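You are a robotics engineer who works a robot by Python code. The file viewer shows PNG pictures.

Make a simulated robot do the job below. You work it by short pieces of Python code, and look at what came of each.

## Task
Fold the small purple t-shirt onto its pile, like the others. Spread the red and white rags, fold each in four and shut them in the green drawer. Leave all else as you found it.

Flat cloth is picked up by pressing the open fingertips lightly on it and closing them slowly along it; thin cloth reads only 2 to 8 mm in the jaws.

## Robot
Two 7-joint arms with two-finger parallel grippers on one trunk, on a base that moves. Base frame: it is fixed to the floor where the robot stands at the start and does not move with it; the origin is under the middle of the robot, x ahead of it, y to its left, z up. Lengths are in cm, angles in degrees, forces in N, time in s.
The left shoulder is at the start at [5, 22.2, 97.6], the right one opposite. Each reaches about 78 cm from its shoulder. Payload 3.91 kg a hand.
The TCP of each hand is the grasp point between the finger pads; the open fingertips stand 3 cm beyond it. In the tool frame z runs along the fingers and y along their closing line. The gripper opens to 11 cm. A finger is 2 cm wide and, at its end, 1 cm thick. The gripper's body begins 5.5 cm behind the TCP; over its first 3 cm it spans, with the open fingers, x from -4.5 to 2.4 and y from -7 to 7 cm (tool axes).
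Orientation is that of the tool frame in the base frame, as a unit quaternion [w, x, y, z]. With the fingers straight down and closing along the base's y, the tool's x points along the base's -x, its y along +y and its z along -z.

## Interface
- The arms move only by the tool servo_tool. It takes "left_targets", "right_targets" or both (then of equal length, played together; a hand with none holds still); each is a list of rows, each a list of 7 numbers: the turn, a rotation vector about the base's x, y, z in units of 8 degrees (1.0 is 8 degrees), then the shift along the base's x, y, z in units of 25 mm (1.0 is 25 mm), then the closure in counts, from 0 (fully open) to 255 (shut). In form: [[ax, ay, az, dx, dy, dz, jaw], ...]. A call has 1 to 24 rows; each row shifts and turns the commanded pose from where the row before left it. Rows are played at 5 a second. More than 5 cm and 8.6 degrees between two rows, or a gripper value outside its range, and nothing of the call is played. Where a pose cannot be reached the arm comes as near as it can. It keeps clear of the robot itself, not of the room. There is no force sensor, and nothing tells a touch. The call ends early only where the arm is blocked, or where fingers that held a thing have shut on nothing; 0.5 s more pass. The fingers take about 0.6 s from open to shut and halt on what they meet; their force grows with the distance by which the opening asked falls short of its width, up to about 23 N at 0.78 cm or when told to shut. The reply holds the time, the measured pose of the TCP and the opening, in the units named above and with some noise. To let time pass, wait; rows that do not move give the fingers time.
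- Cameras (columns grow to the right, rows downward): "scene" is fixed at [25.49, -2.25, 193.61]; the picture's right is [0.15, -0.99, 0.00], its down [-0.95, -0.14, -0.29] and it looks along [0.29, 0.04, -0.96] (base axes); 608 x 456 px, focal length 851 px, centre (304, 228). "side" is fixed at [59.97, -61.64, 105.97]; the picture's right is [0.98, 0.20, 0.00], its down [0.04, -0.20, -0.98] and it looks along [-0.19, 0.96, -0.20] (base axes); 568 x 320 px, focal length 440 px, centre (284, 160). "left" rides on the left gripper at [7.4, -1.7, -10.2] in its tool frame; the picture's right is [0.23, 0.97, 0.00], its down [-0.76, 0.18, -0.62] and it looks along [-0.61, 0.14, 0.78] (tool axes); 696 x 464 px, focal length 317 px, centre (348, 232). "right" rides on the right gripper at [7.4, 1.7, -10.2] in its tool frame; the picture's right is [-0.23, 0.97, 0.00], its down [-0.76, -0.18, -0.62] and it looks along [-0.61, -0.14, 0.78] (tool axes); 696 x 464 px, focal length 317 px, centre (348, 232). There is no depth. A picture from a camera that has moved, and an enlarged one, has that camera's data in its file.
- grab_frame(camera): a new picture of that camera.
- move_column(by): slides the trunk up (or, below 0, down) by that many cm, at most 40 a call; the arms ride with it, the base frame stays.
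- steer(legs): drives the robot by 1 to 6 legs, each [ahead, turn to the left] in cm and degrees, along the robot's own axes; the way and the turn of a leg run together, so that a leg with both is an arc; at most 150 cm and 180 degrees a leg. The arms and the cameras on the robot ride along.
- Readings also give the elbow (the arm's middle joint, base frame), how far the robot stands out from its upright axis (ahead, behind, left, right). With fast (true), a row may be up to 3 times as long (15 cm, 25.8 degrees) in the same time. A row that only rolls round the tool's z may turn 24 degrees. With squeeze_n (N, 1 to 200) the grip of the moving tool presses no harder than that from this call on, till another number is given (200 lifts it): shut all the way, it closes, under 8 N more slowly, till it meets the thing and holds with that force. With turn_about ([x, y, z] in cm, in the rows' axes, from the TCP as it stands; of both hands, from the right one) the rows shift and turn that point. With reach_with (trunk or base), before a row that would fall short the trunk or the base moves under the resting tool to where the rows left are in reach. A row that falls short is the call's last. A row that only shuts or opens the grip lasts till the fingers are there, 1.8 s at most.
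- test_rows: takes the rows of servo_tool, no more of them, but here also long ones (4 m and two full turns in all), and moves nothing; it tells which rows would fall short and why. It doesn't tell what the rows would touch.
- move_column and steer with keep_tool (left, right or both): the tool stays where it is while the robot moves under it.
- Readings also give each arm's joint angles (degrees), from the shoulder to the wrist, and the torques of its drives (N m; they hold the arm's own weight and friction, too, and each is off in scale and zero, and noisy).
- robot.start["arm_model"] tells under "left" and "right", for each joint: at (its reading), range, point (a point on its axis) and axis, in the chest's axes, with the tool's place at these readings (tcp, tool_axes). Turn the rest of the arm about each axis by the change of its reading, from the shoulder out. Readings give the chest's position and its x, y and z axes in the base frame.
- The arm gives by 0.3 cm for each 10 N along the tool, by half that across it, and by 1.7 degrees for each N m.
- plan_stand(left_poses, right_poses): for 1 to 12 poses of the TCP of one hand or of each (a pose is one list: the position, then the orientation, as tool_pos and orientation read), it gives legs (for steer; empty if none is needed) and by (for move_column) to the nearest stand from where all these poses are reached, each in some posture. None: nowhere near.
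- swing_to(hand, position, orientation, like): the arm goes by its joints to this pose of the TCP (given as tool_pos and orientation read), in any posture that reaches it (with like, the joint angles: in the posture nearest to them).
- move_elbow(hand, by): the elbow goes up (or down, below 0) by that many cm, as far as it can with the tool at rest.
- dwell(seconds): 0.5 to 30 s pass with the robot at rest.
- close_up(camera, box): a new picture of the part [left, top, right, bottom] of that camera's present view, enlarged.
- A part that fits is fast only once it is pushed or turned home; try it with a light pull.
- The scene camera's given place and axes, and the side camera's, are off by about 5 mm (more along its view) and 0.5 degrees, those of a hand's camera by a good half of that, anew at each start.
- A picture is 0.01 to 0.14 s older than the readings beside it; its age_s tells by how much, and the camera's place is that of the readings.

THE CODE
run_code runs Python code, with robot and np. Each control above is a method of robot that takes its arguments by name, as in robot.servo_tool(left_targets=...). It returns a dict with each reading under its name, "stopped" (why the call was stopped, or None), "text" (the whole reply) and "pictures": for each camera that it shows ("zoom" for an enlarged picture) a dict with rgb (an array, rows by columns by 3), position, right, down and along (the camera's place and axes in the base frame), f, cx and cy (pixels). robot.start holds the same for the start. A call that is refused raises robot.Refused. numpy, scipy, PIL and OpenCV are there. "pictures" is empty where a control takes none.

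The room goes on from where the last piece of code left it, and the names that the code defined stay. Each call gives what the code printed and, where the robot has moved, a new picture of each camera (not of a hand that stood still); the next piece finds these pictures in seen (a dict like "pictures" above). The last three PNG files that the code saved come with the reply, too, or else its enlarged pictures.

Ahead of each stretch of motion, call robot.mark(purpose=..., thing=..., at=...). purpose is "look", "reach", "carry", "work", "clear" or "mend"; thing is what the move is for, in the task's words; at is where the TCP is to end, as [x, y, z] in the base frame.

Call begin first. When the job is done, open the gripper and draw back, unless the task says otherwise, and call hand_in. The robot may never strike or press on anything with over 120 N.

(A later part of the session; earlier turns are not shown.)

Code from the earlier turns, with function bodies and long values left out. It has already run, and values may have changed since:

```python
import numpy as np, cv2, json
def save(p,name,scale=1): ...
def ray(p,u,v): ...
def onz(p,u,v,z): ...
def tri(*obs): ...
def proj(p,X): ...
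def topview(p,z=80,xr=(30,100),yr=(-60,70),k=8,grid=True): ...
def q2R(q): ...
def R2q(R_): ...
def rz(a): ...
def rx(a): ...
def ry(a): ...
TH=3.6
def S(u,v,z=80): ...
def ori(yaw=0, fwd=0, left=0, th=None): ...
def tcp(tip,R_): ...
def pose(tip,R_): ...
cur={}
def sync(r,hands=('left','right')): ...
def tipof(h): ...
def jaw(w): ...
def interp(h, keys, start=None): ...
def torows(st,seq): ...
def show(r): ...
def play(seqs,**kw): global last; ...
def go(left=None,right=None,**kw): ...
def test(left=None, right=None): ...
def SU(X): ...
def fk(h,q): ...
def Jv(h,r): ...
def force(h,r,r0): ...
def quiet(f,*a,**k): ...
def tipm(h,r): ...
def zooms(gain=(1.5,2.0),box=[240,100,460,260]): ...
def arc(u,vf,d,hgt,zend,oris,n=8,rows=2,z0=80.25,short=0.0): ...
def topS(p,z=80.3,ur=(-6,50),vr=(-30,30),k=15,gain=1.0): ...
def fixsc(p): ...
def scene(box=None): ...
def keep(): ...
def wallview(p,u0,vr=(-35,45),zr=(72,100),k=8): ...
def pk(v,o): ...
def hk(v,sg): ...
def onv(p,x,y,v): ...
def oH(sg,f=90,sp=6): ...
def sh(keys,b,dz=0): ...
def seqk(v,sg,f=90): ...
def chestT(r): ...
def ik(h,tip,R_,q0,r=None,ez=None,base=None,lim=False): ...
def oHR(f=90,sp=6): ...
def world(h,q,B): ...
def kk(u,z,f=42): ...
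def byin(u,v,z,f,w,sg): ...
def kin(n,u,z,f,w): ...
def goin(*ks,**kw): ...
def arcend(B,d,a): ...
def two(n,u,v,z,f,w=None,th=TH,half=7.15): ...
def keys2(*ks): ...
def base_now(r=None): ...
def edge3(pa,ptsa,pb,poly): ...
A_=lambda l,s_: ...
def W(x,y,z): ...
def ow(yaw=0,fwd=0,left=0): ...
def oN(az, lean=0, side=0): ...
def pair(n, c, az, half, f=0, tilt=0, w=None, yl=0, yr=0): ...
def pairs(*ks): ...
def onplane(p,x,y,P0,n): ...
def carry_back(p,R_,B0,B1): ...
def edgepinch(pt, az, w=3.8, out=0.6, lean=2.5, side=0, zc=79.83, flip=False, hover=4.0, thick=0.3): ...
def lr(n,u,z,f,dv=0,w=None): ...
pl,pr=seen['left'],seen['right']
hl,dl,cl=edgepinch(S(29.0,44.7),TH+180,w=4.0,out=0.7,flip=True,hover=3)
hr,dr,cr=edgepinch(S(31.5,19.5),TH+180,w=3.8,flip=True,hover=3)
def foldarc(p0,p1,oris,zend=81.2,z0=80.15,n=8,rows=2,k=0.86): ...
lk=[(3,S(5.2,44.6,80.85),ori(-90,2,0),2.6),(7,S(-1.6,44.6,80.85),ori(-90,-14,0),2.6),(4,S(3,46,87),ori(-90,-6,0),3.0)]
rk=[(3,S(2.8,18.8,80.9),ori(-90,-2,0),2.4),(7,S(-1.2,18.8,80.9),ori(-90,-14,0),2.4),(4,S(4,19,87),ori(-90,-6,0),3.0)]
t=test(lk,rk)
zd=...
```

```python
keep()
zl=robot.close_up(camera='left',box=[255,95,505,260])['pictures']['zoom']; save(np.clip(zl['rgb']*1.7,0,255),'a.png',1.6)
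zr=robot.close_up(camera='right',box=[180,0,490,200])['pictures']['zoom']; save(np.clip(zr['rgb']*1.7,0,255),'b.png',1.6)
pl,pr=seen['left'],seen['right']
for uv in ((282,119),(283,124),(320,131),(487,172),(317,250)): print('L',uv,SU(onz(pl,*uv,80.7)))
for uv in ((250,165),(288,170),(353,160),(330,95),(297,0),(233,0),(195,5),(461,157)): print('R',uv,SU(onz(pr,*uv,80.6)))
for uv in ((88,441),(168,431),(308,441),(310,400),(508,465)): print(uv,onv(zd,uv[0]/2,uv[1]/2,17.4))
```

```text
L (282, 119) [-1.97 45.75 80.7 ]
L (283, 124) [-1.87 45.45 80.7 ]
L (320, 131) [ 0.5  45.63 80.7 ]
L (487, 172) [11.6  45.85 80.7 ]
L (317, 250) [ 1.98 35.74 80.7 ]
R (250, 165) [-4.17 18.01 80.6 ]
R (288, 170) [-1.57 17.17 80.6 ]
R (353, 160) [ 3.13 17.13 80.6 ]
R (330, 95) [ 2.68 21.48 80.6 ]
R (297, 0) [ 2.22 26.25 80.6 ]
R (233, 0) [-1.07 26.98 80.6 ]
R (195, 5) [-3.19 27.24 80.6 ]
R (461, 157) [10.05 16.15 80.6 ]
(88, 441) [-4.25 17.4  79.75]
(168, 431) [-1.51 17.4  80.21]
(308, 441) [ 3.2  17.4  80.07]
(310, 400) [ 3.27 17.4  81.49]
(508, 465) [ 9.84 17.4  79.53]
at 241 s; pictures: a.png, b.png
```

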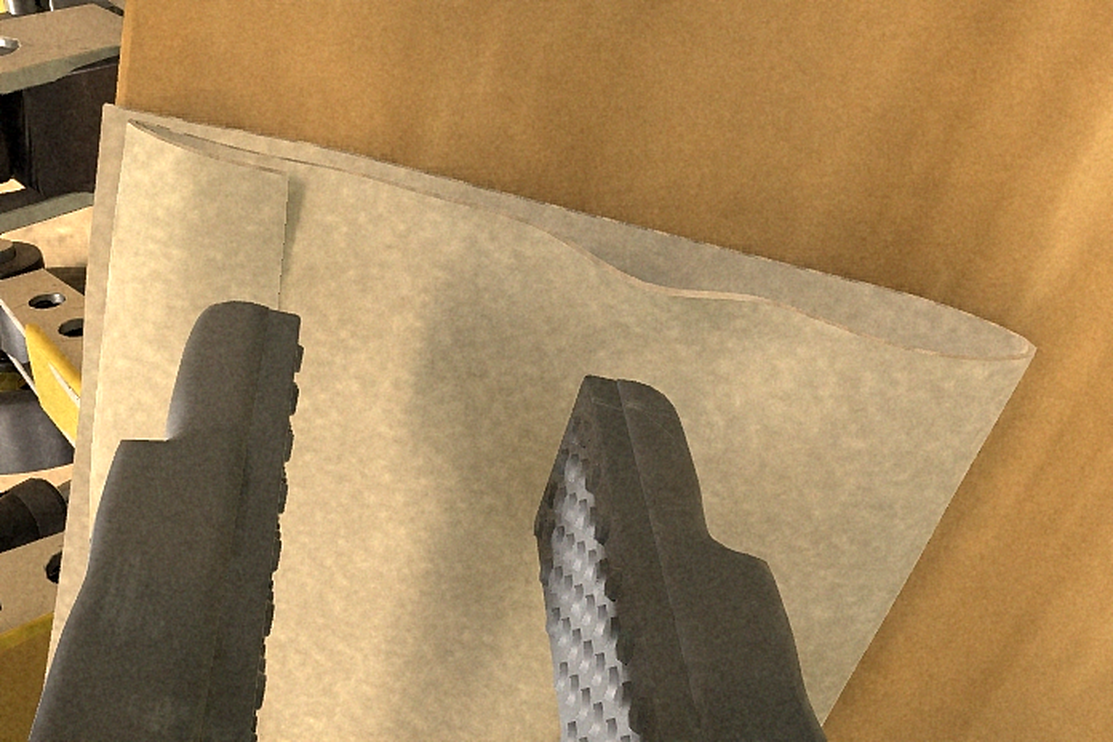

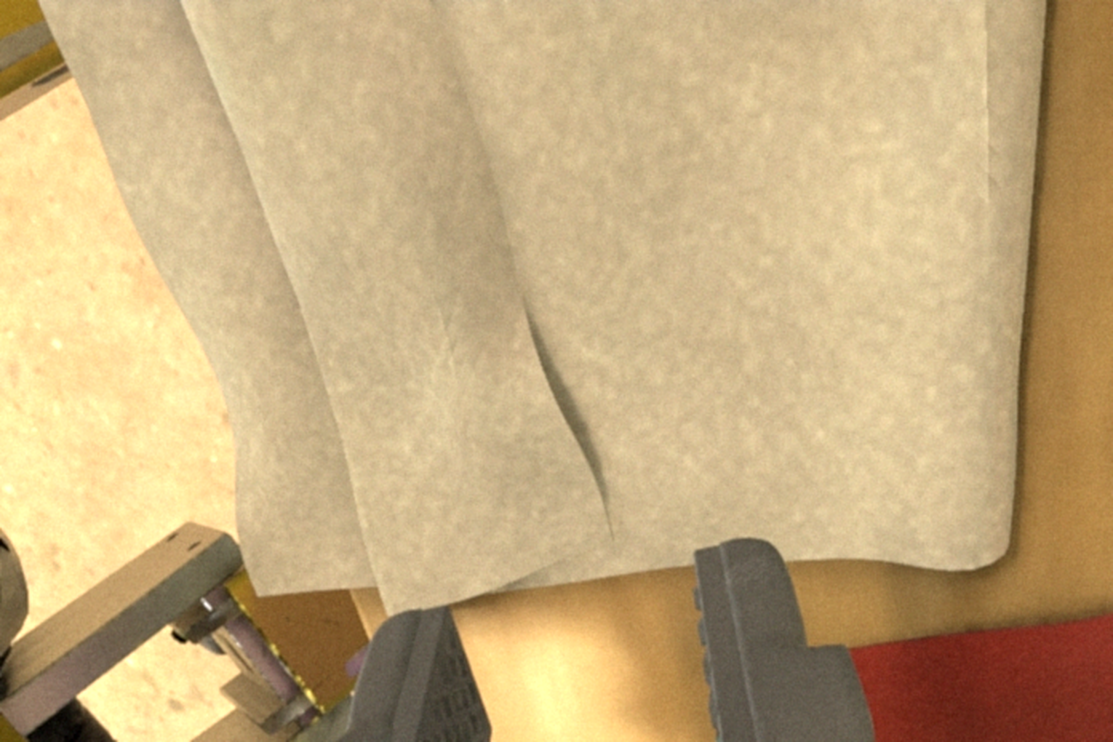

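```python
ps=robot.grab_frame(camera='scene')['pictures']['scene']
pl=robot.grab_frame(camera='left')['pictures']['left']
pr=robot.grab_frame(camera='right')['pictures']['right']
save(ps,'a.png',2); save(pl,'b.png',1.5); save(pr,'c.png',1.5)
```

```text
at 241 s; pictures: a.png, b.png, c.png
```

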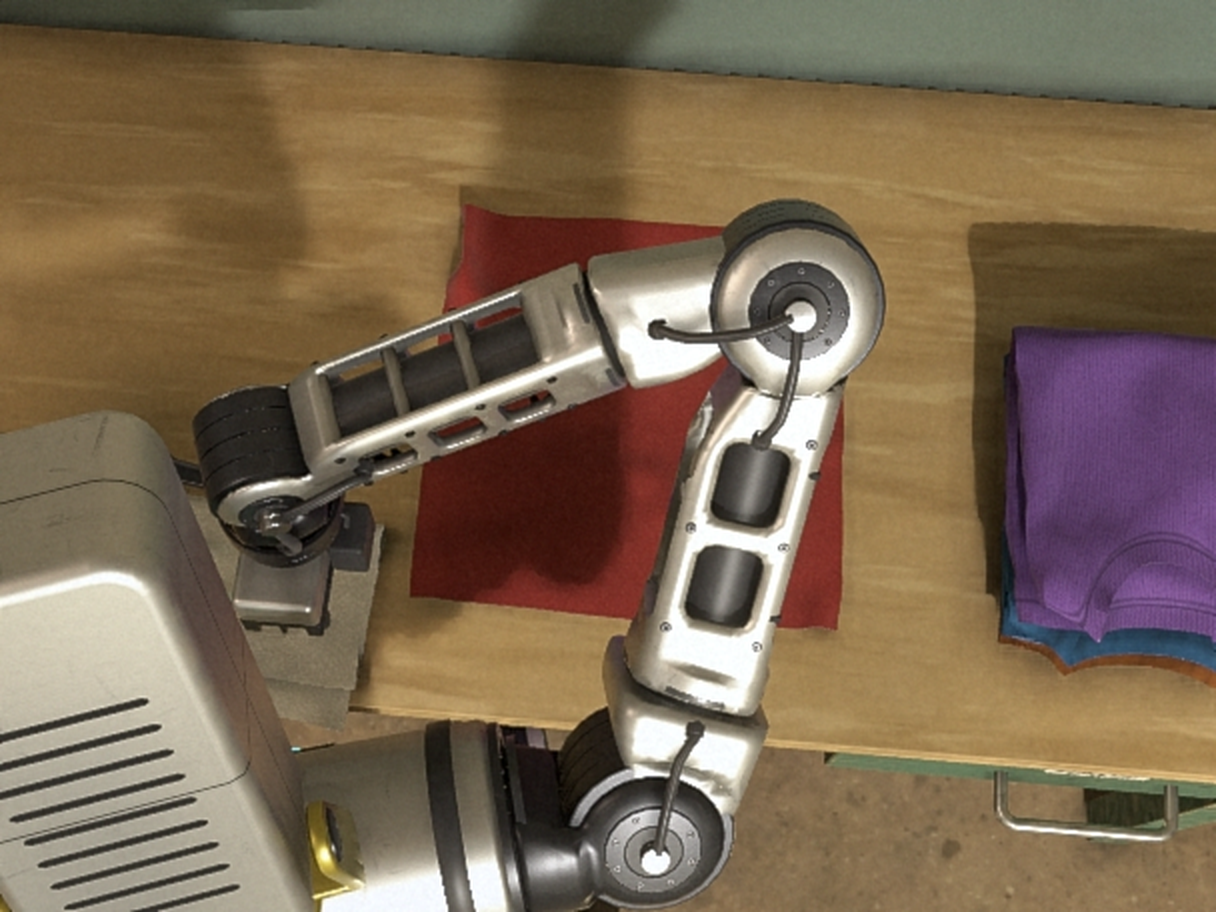

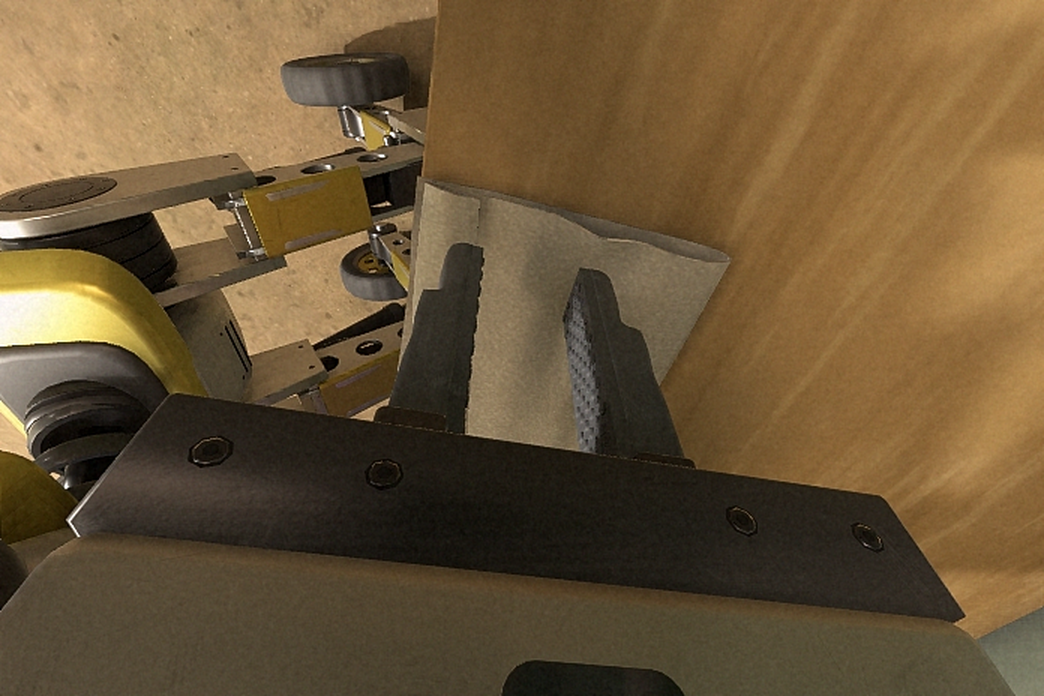

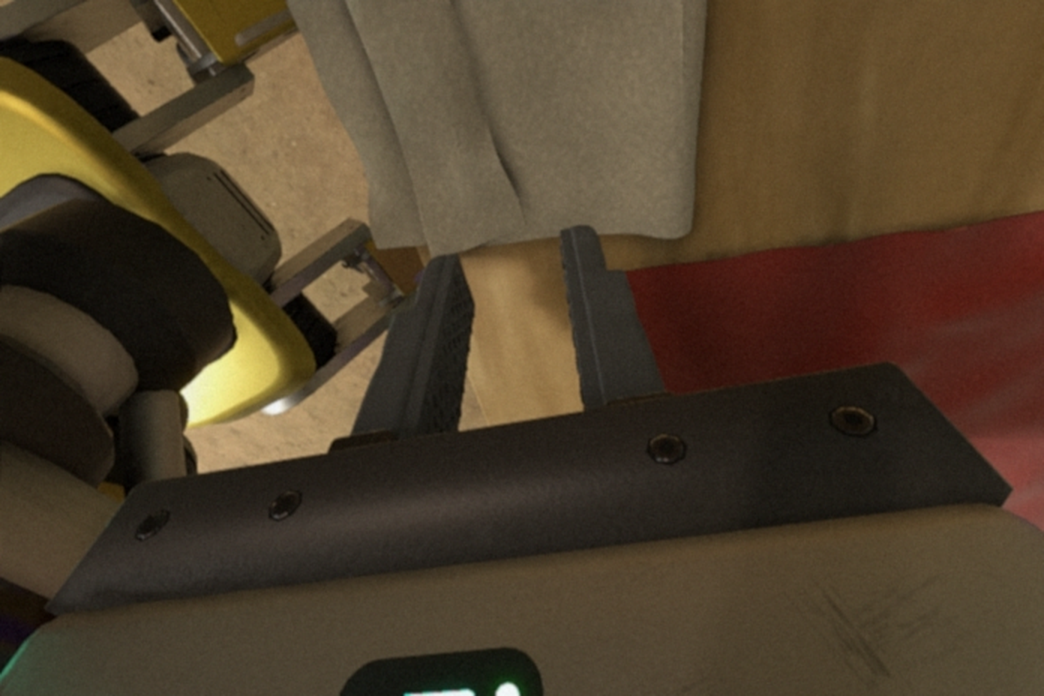

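```python
R0=ori(-90,0,0)
robot.mark(purpose='mend',thing='white rag',at=tcp(S(21.5,22,80.1),R0).tolist())
L=[(4,S(8.0,42.5,82.0),R0,2.5),(3,S(8.0,42.5,80.1),R0,2.5),(1,None,None,None),(10,S(21.2,44.5,80.1),R0,2.5),(1,None,None,None),(2,S(21.2,44.5,82.5),R0,2.5),(3,S(14.5,44.5,85),R0,3.2)]
Rk=[(4,S(6.9,20.5,82.0),R0,2.5),(3,S(6.9,20.5,80.1),R0,2.5),(1,None,None,None),(10,S(21.2,22.3,80.1),R0,2.5),(1,None,None,None),(2,S(21.2,22.3,82.5),R0,2.5),(3,S(15.5,22.5,85),R0,3.2)]
t=quiet(test,[k for k in L if k[1] is not None],[k for k in Rk if k[1] is not None]); print(t['text'][:300])
if 'every row' in t['text']:
    r=go(left=L,right=Rk)
```

```text
every row is in reach
t 246.9 stopped None chest z 97.7
  left tip [54.64 46.11 84.98] err [-0.06 -0.01 -0.02] 0.4 w 3.26 q [106.6, 47.1, -91.8, 112.3, 104.2, -95.1, -39.6] tau [10.37, -0.58, 5.65, -1.56, -0.12, 0.01, -0.25] elb [33.6, 65.7, 103.8]
  right tip [57.08 24.21 84.99] err [ 0.   -0.03 -0.01] 0.5 w 3.31 q [123.4, 22.7, -107.0, 112.4, -62.5, 76.5, 6.6] tau [7.98, 0.33, 3.7, -3.17, 0.1, -0.03, -0.05] elb [60.3, -4.0, 112.7]
at 247 s; pictures: scene, right, left, side
```

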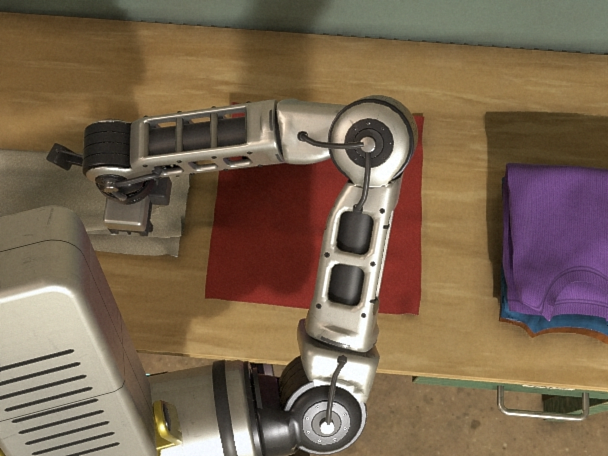

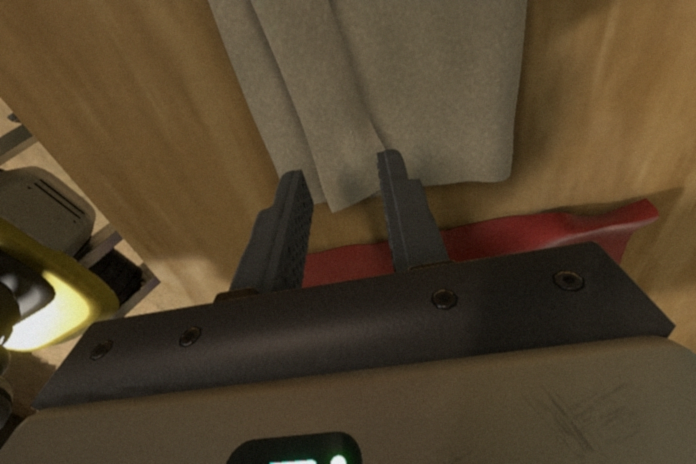

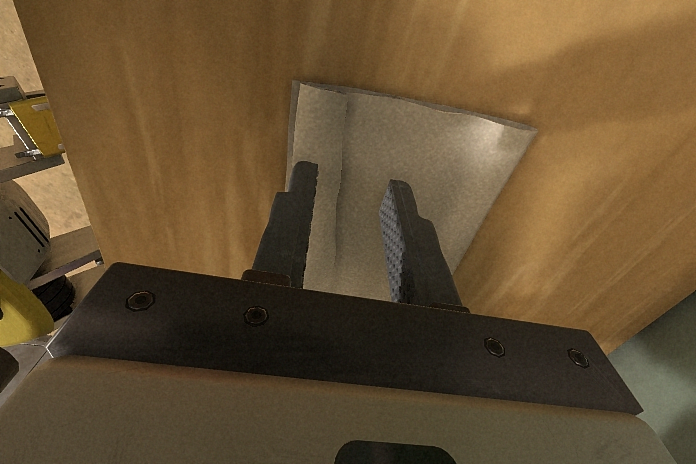

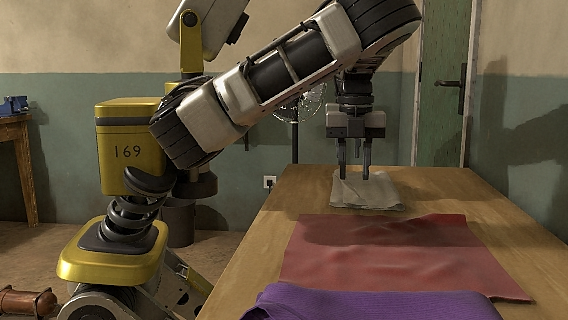

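```python
zl=robot.close_up(camera='left',box=[240,60,560,300])['pictures']['zoom']
zr=robot.close_up(camera='right',box=[200,0,560,260])['pictures']['zoom']
zs=robot.close_up(camera='side',box=[315,160,415,220])['pictures']['zoom']
a=topS(zl,80.7,(6,30),(30,52),30,1.4); b=topS(zr,80.7,(6,30),(14,36),30,1.9)
save(np.hstack([a,b]),'a.png'); save(np.clip(zs['rgb']*1.6,0,255),'b.png',1.5)
save(np.hstack([cv2.resize(np.clip(zl['rgb']*1.4,0,255),(720,540)),cv2.resize(np.clip(zr['rgb']*1.9,0,255),(748,540))]),'c.png')
```

```text
at 247 s; pictures: a.png, b.png, c.png
```

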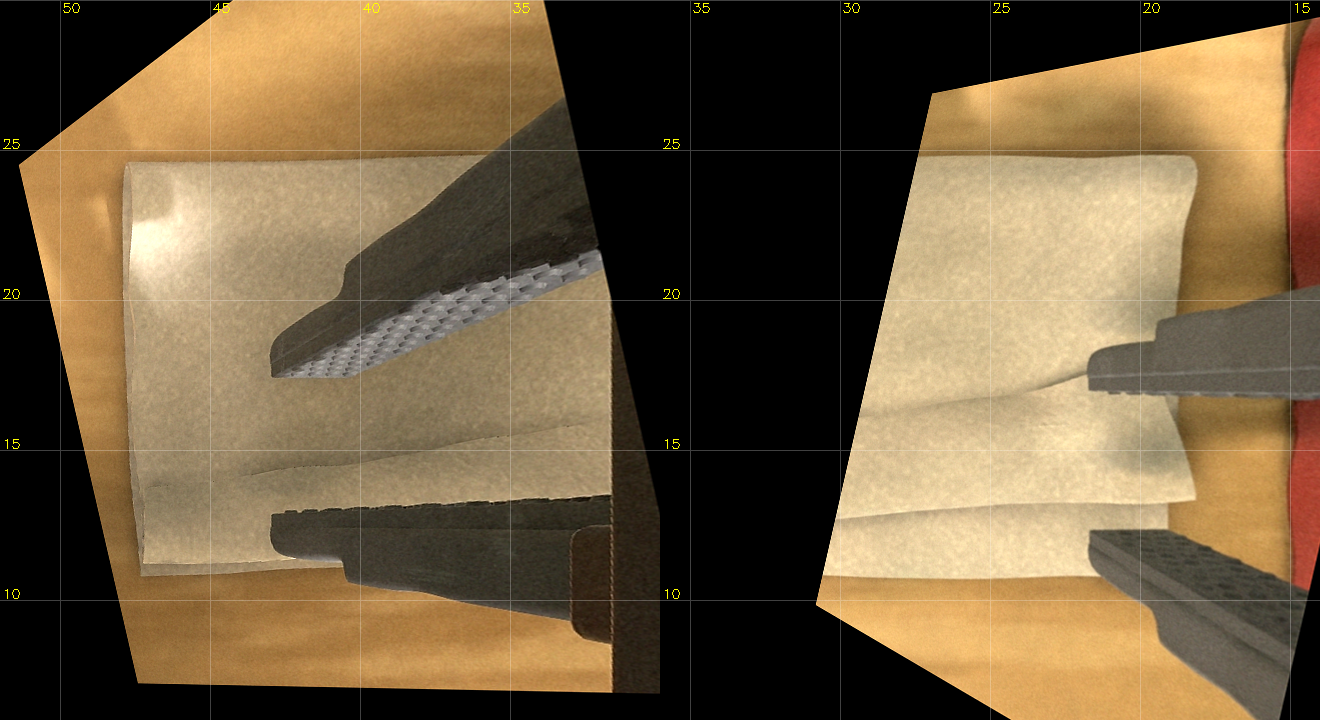

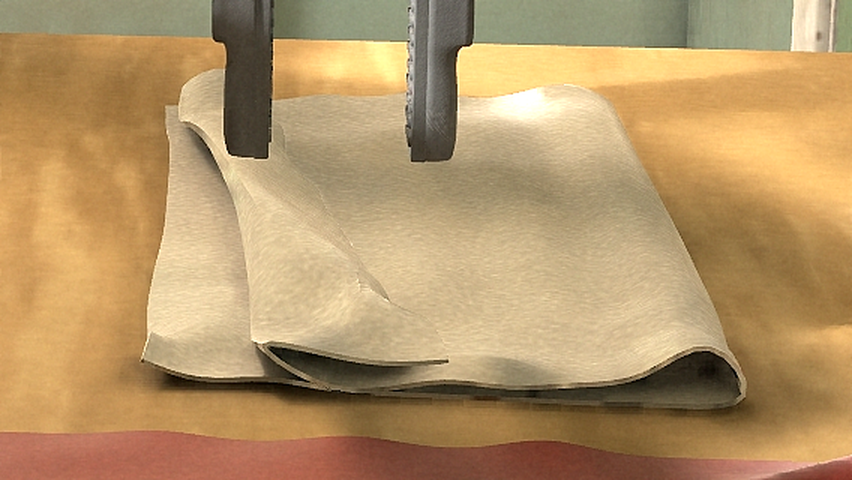

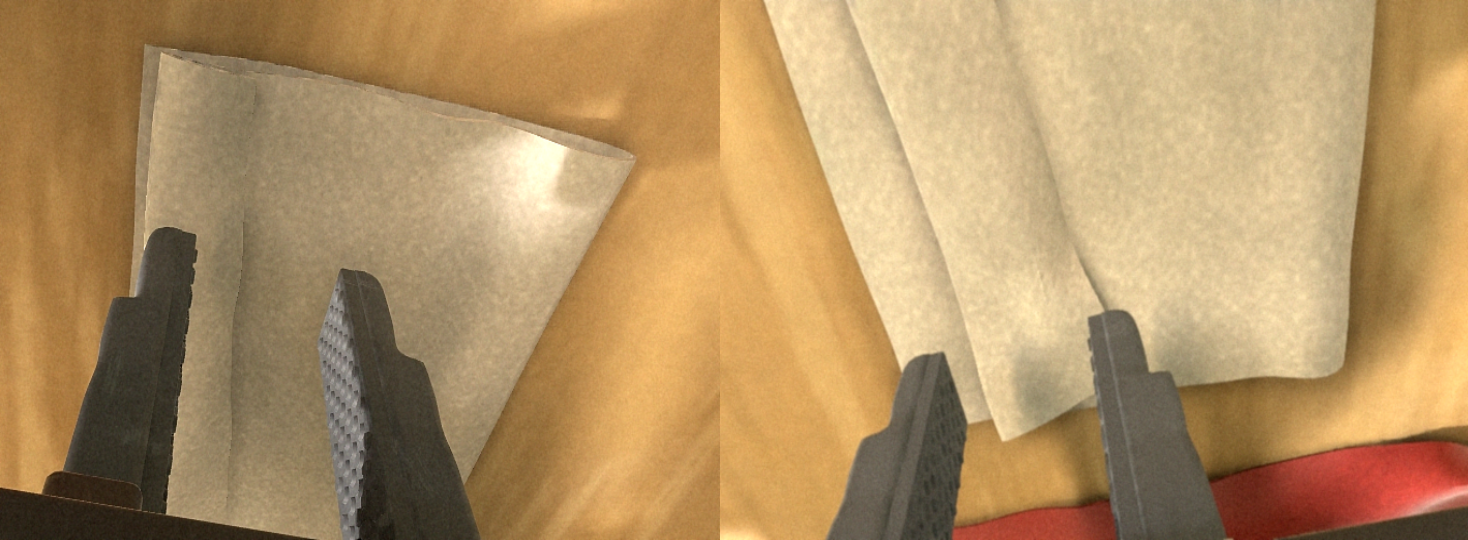

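```python
robot.mark(purpose='mend',thing='white rag',at=tcp(S(16.9,20.7,80.3),R0).tolist())
L=[(3,S(13.3,45.2,82.0),R0,3.6),(3,S(13.3,45.2,80.32),R0,3.6),(1,None,None,None)]
Rk=[(3,S(16.9,20.7,82.0),R0,3.6),(3,S(16.9,20.7,80.32),R0,3.6),(1,None,None,None)]
r=go(left=L,right=Rk)
def look3(gl=1.4,gr=1.9,sbox=[315,160,415,220],bl=[260,110,460,260],br=[240,110,440,260]):
    global zl,zr,zs
    zl=robot.close_up(camera='left',box=bl)['pictures']['zoom']
    zr=robot.close_up(camera='right',box=br)['pictures']['zoom']
    zs=robot.close_up(camera='side',box=sbox)['pictures']['zoom']
    save(np.clip(zs['rgb']*1.6,0,255),'b.png',1.5)
    save(np.hstack([cv2.resize(np.clip(zl['rgb']*gl,0,255),(720,540)),cv2.resize(np.clip(zr['rgb']*gr,0,255),(720,540))]),'c.png')
look3()
```

```text
t 248.6 stopped None chest z 97.71
  left tip [53.46 46.7  80.34] err [ 0.01 -0.05  0.02] 0.3 w 3.55 q [101.4, 50.4, -94.2, 116.9, 98.4, -90.7, -38.9] tau [9.21, 0.29, 5.09, -0.44, -0.13, 0.08, -0.14] elb [32.6, 66.7, 101.6]
  right tip [58.62 22.52 80.37] err [ 0.04 -0.02  0.05] 0.4 w 3.6 q [118.7, 25.7, -111.6, 115.1, -69.5, 72.3, 6.2] tau [7.85, -0.59, 3.28, -2.58, 0.11, -0.1, 0.0] elb [61.5, -5.2, 110.3]
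at 249 s; pictures: scene, right, left, side, b.png, c.png
```

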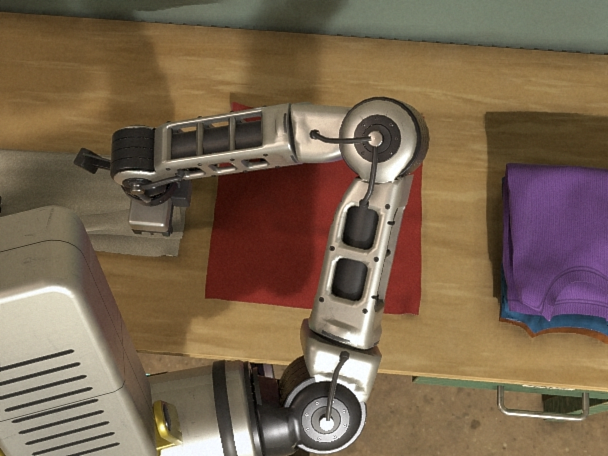

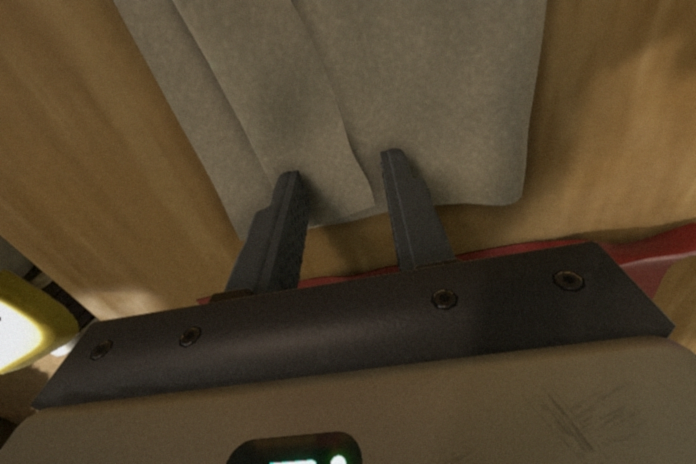

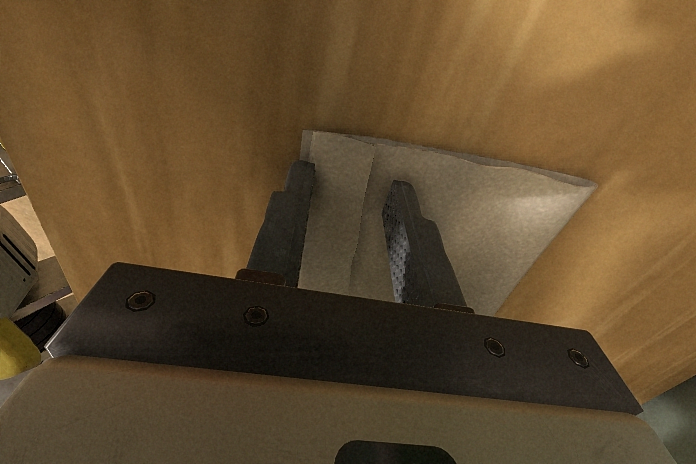

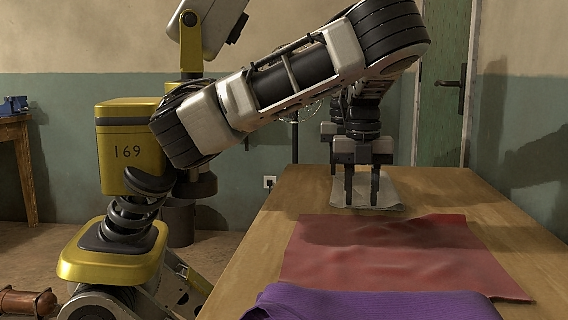

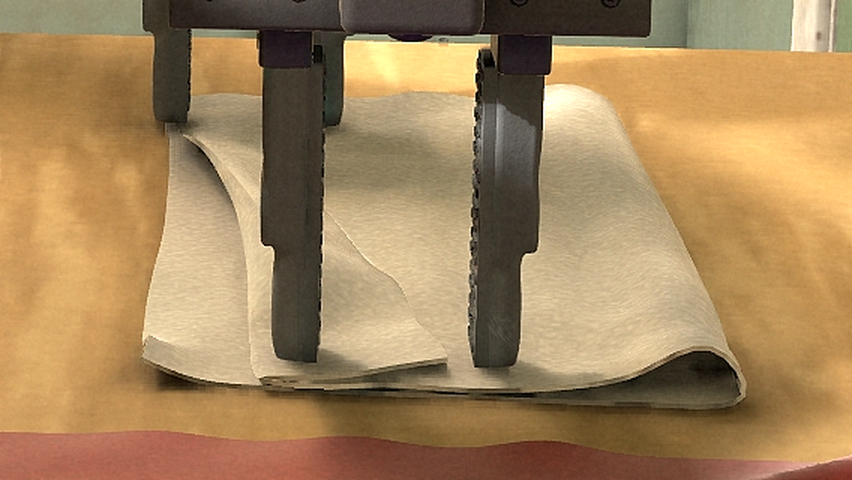

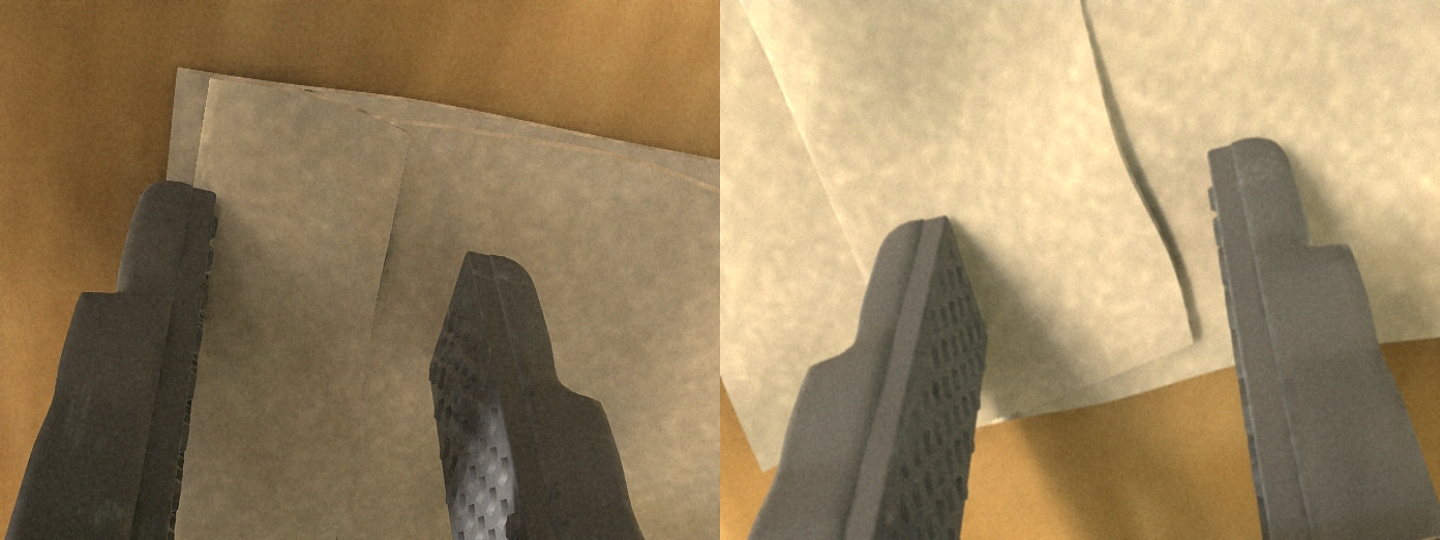

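```python
L=[(5,S(11.5+0.9,45.2,80.3),R0,1.8)]
Rk=[(5,S(15.1+0.9,20.7,80.3),R0,1.8)]
r=go(left=L,right=Rk); look3()
```

```text
t 249.8 stopped None chest z 97.7
  left tip [52.58 46.68 80.36] err [ 0.02 -0.01  0.06] 0.4 w 1.87 q [101.5, 51.7, -93.9, 119.1, 98.4, -90.8, -37.6] tau [9.37, 0.69, 4.8, -0.12, -0.07, -0.1, -0.18] elb [31.9, 67.0, 101.5]
  right tip [57.74 22.45 80.36] err [ 0.06 -0.03  0.06] 0.4 w 1.73 q [119.0, 25.5, -111.3, 116.6, -69.5, 71.9, 7.9] tau [8.02, -0.51, 3.32, -1.7, 0.18, -0.17, 0.02] elb [61.4, -5.1, 110.5]
at 250 s; pictures: scene, right, left, side, b.png, c.png
```

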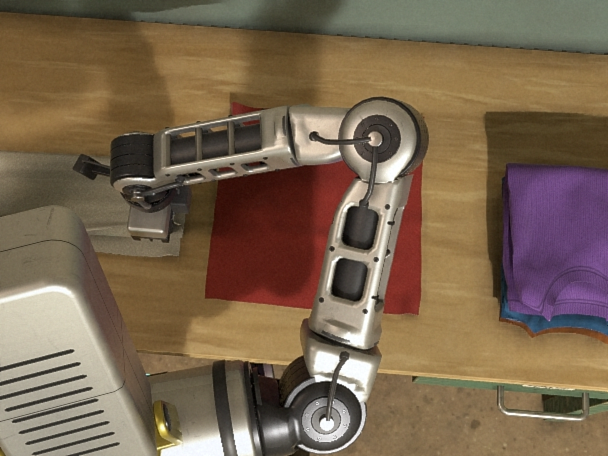

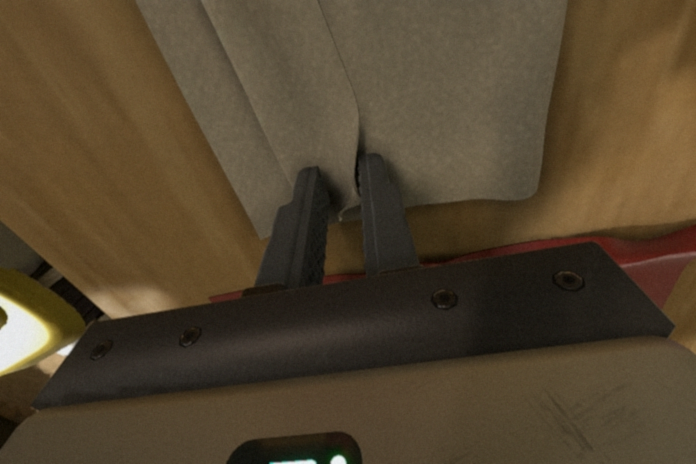

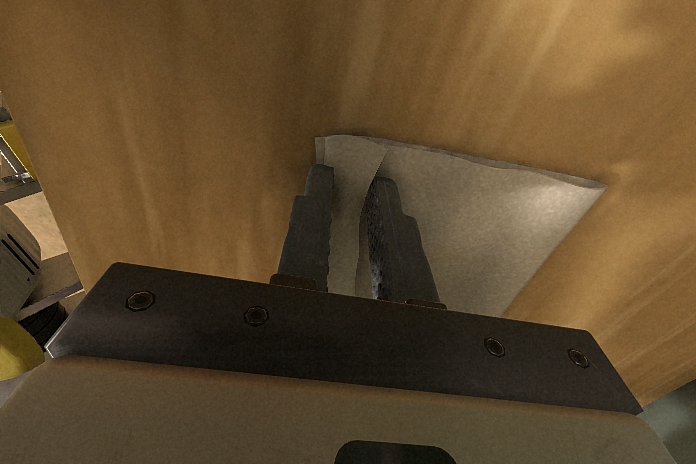

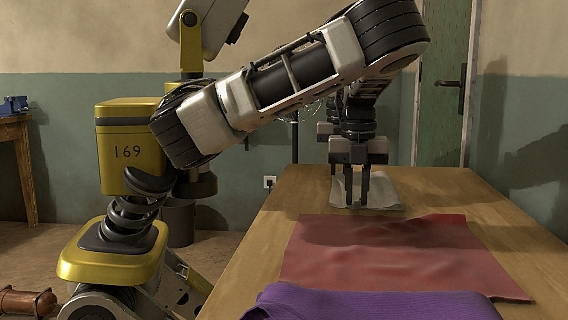

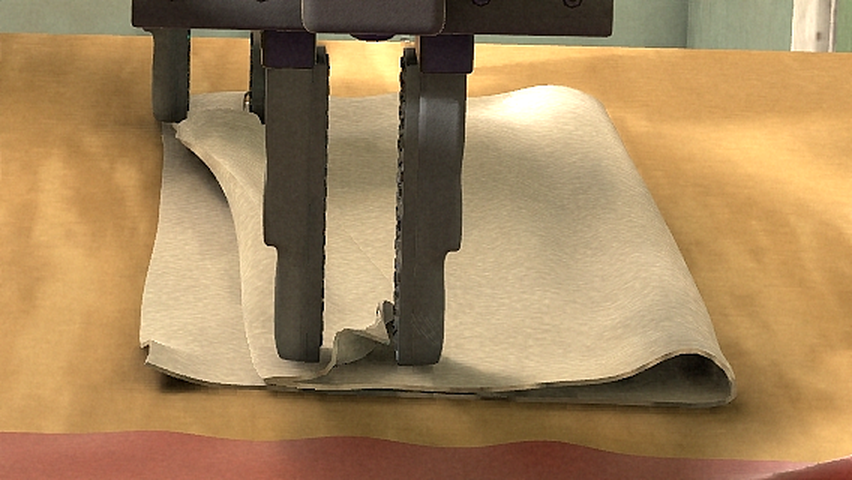

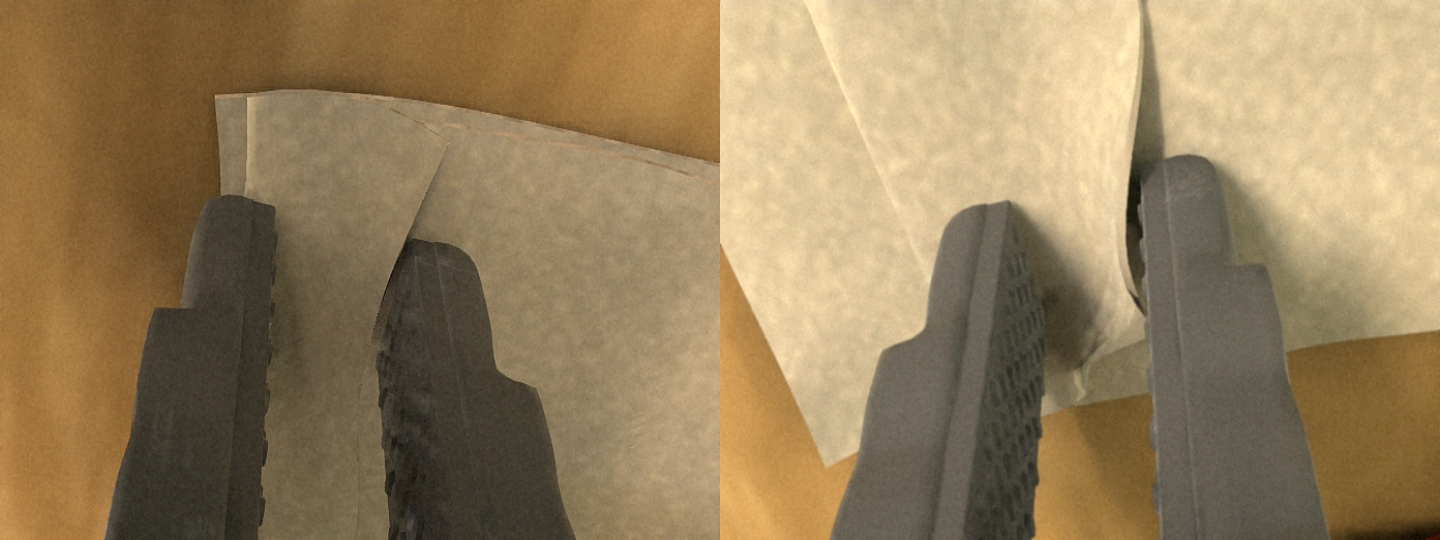

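```python
z1=robot.close_up(camera='left',box=[300,120,420,220])['pictures']['zoom']
z2=robot.close_up(camera='side',box=[326,165,356,190])['pictures']['zoom']
g=z1['rgb'].astype(float); g=(g-30)*2.4
save(np.clip(g,0,255),'a.png',1.4); save(np.clip(z2['rgb']*1.6,0,255),'b.png',1.4)
save(topS(zl,80.3,(8,20),(39,50),60,1.6),'c.png')
```

```text
at 250 s; pictures: a.png, b.png, c.png
```

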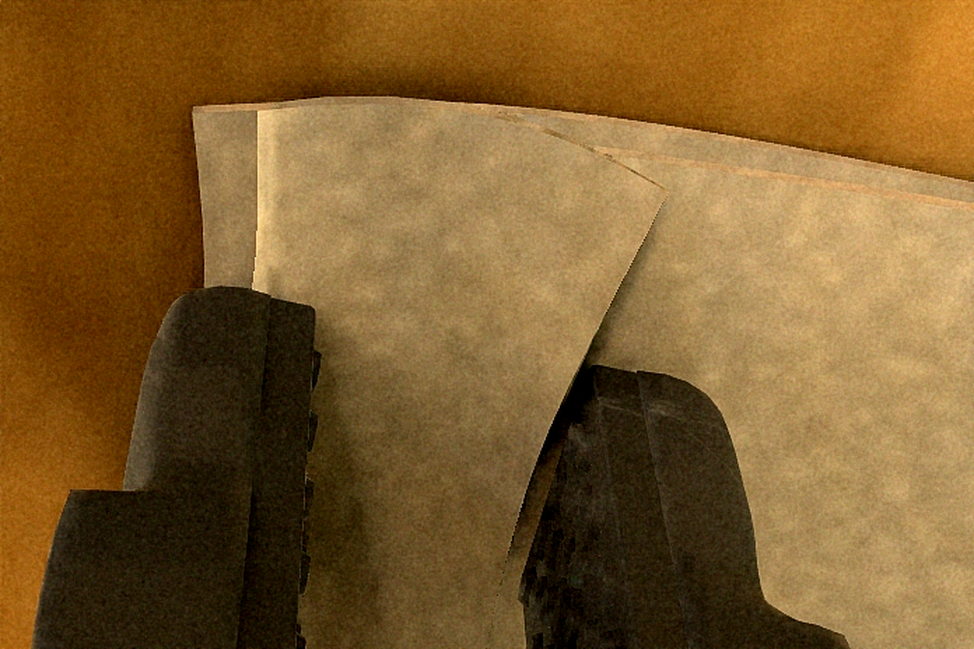

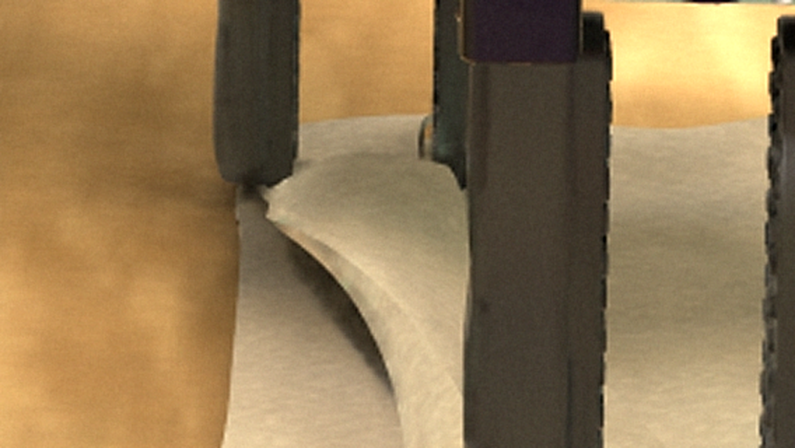

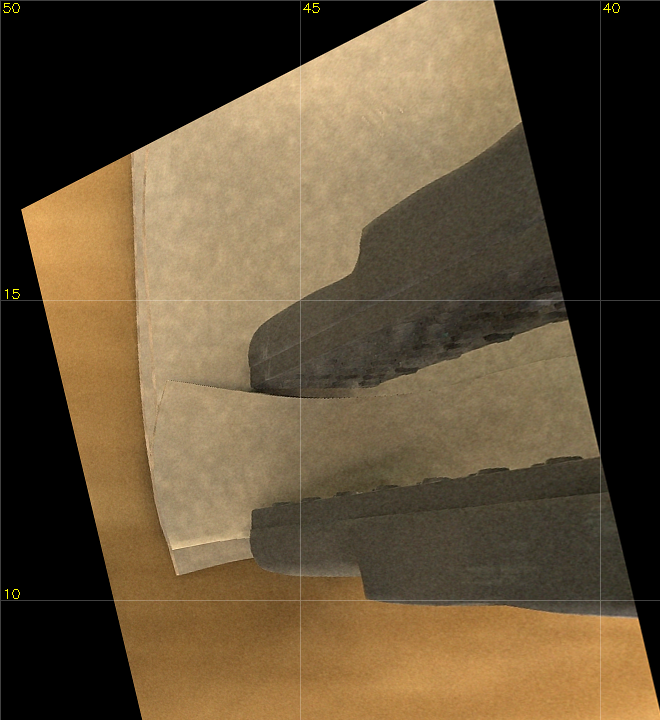

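```python
L=[(5,S(11.5+0.3,45.2,80.32),R0,0.6),(2,None,None,0)]
Rk=[(5,S(15.1+0.3,20.7,80.32),R0,0.6),(2,None,None,0)]
r=go(left=L,right=Rk); look3()
```

```text
t 252.6 stopped None chest z 97.7
  left tip [51.93 46.57 80.39] err [-0.02 -0.06  0.07] 0.4 w 0.22 q [101.5, 52.6, -93.7, 120.4, 98.8, -90.9, -37.3] tau [8.87, 0.9, 4.56, -0.91, -0.46, -0.28, -0.16] elb [31.5, 67.1, 101.5]
  right tip [57.06 22.5  80.38] err [-0.01  0.03  0.06] 0.7 w 0.19 q [119.2, 25.5, -110.9, 117.8, -69.6, 71.4, 9.3] tau [7.72, 0.58, 2.91, -1.91, -0.03, 0.44, 0.0] elb [61.3, -5.1, 110.6]
at 253 s; pictures: scene, right, left, side, b.png, c.png
```

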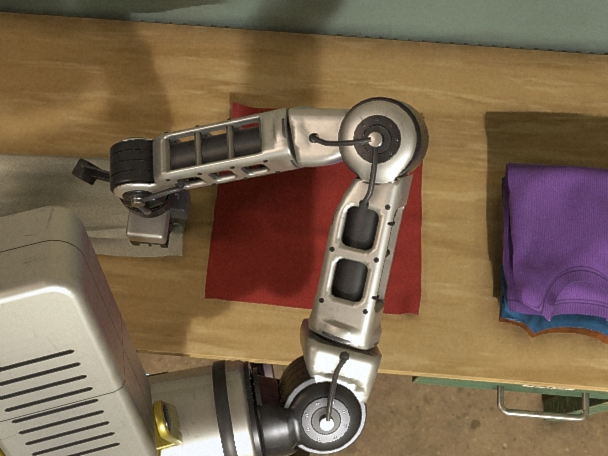

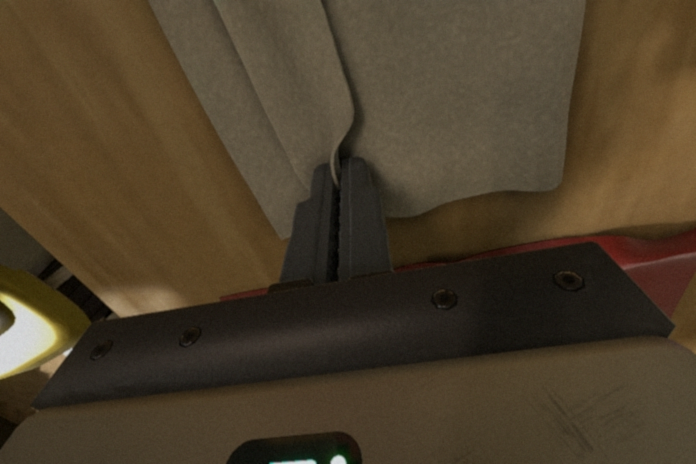

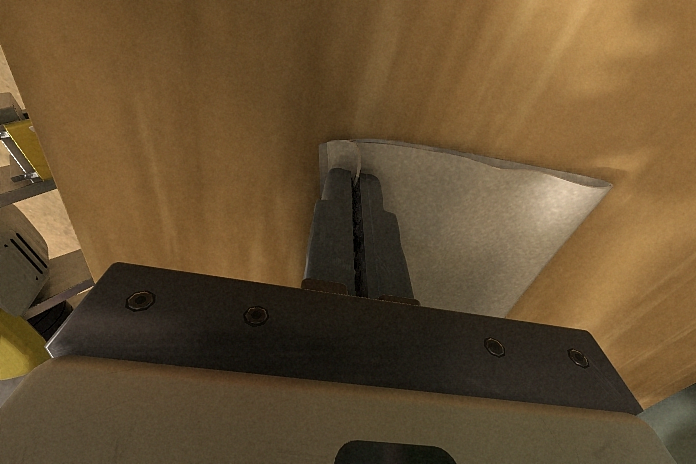

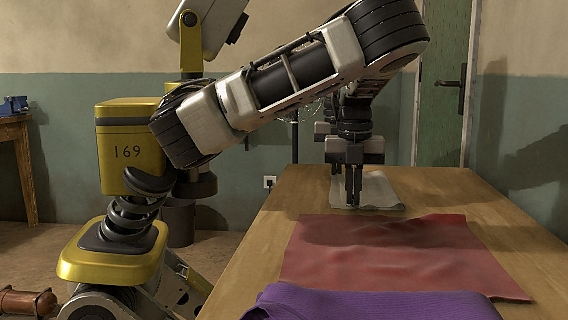

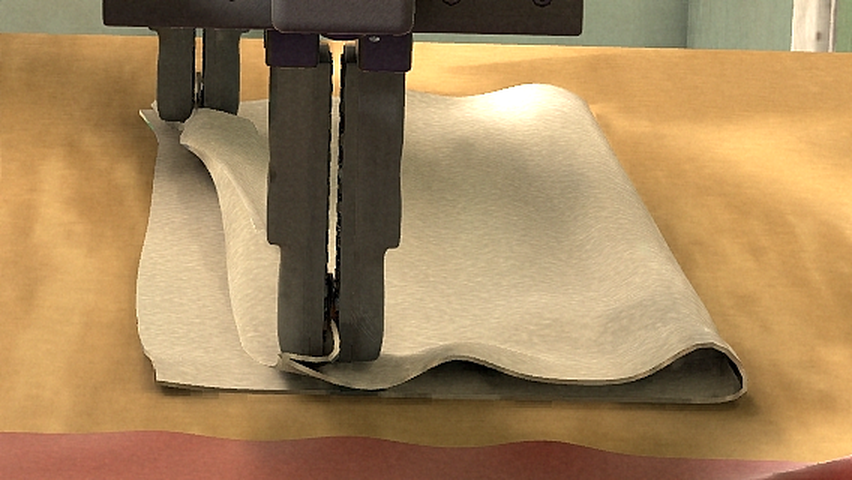

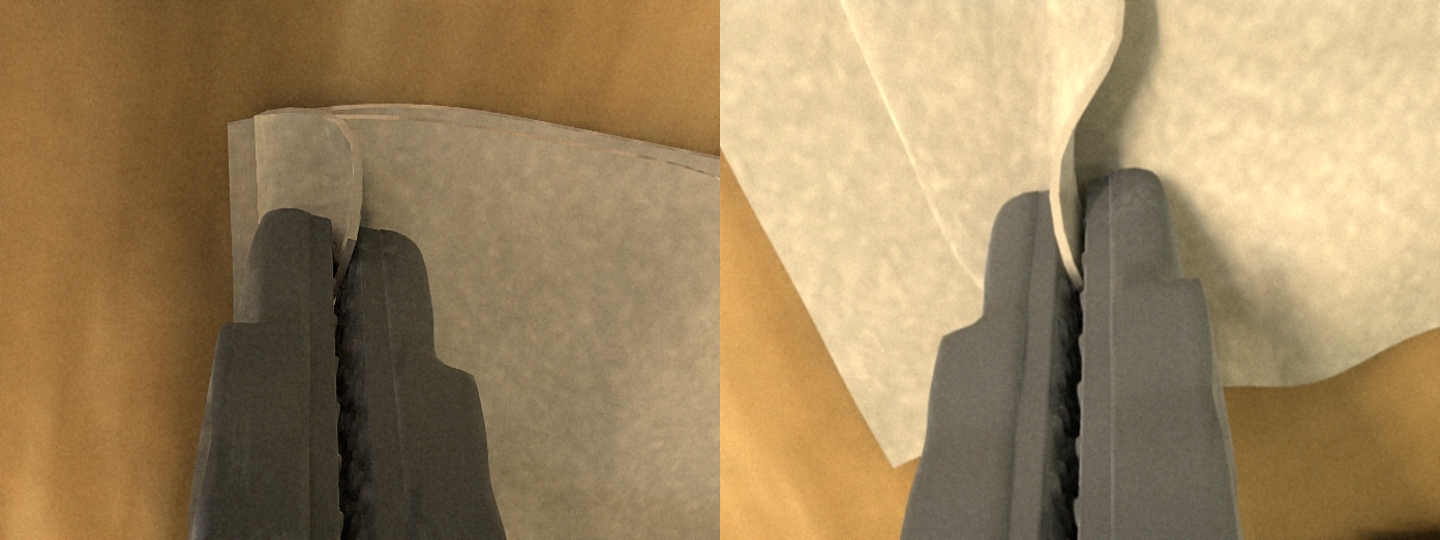

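```python
robot.mark(purpose='mend',thing='white rag',at=tcp(S(25,20.2,93.3),ori(-90,48,0)).tolist())
L=[(2,S(12.3,45.4,82.6),ori(-90,3,0),0),(3,S(15.5,45.6,87),ori(-90,18,0),0),(3,S(20,45.6,91.3),ori(-90,36,0),0),(3,S(25,45.6,93.3),ori(-90,50,0),0)]
Rk=[(2,S(15.0,20.4,82.8),ori(-90,3,0),0),(3,S(16.5,20.2,87),ori(-90,18,0),0),(3,S(20,20.2,91.3),ori(-90,36,0),0),(3,S(25,20.2,93.3),ori(-90,50,0),0)]
t=quiet(test,L,Rk); print(t['text'][:600])
```

```text
every row is in reach
at 253 s; pictures: scene, side
```

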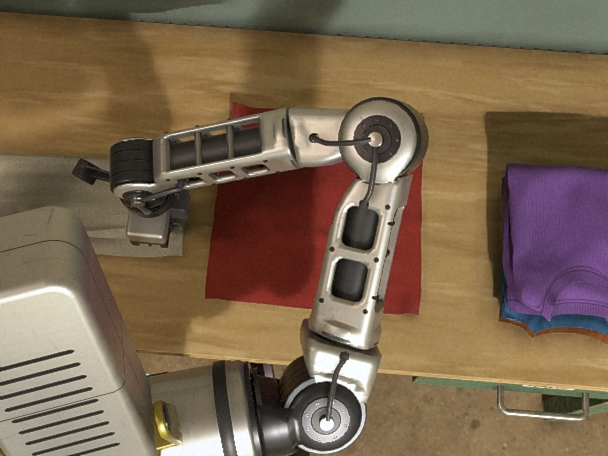

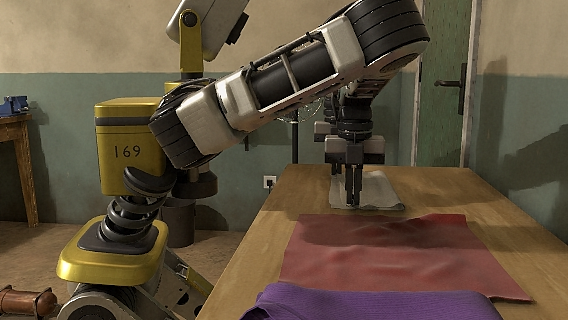

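```python
r=go(left=L,right=Rk); look3(sbox=[315,110,445,220],bl=[200,80,500,305],br=[200,0,500,225])
```

```text
t 255.3 stopped None chest z 97.67
  left tip [65.07 47.72 93.26] err [-0.02 -0.16 -0.04] 0.2 w 0.19 q [105.5, 56.9, -86.3, 125.6, 64.9, -70.1, -30.2] tau [9.29, 1.13, 5.69, -1.89, -1.17, 0.02, -0.14] elb [29.1, 67.8, 102.6]
  right tip [66.7  22.64 93.29] err [ 0.02  0.07 -0.02] 0.7 w 0.19 q [141.7, 19.7, -115.4, 126.7, -99.8, 79.4, 27.7] tau [6.62, 1.24, 1.96, -3.93, -0.55, 0.68, -0.03] elb [54.7, -4.4, 119.6]
at 256 s; pictures: scene, right, left, side, b.png, c.png
```

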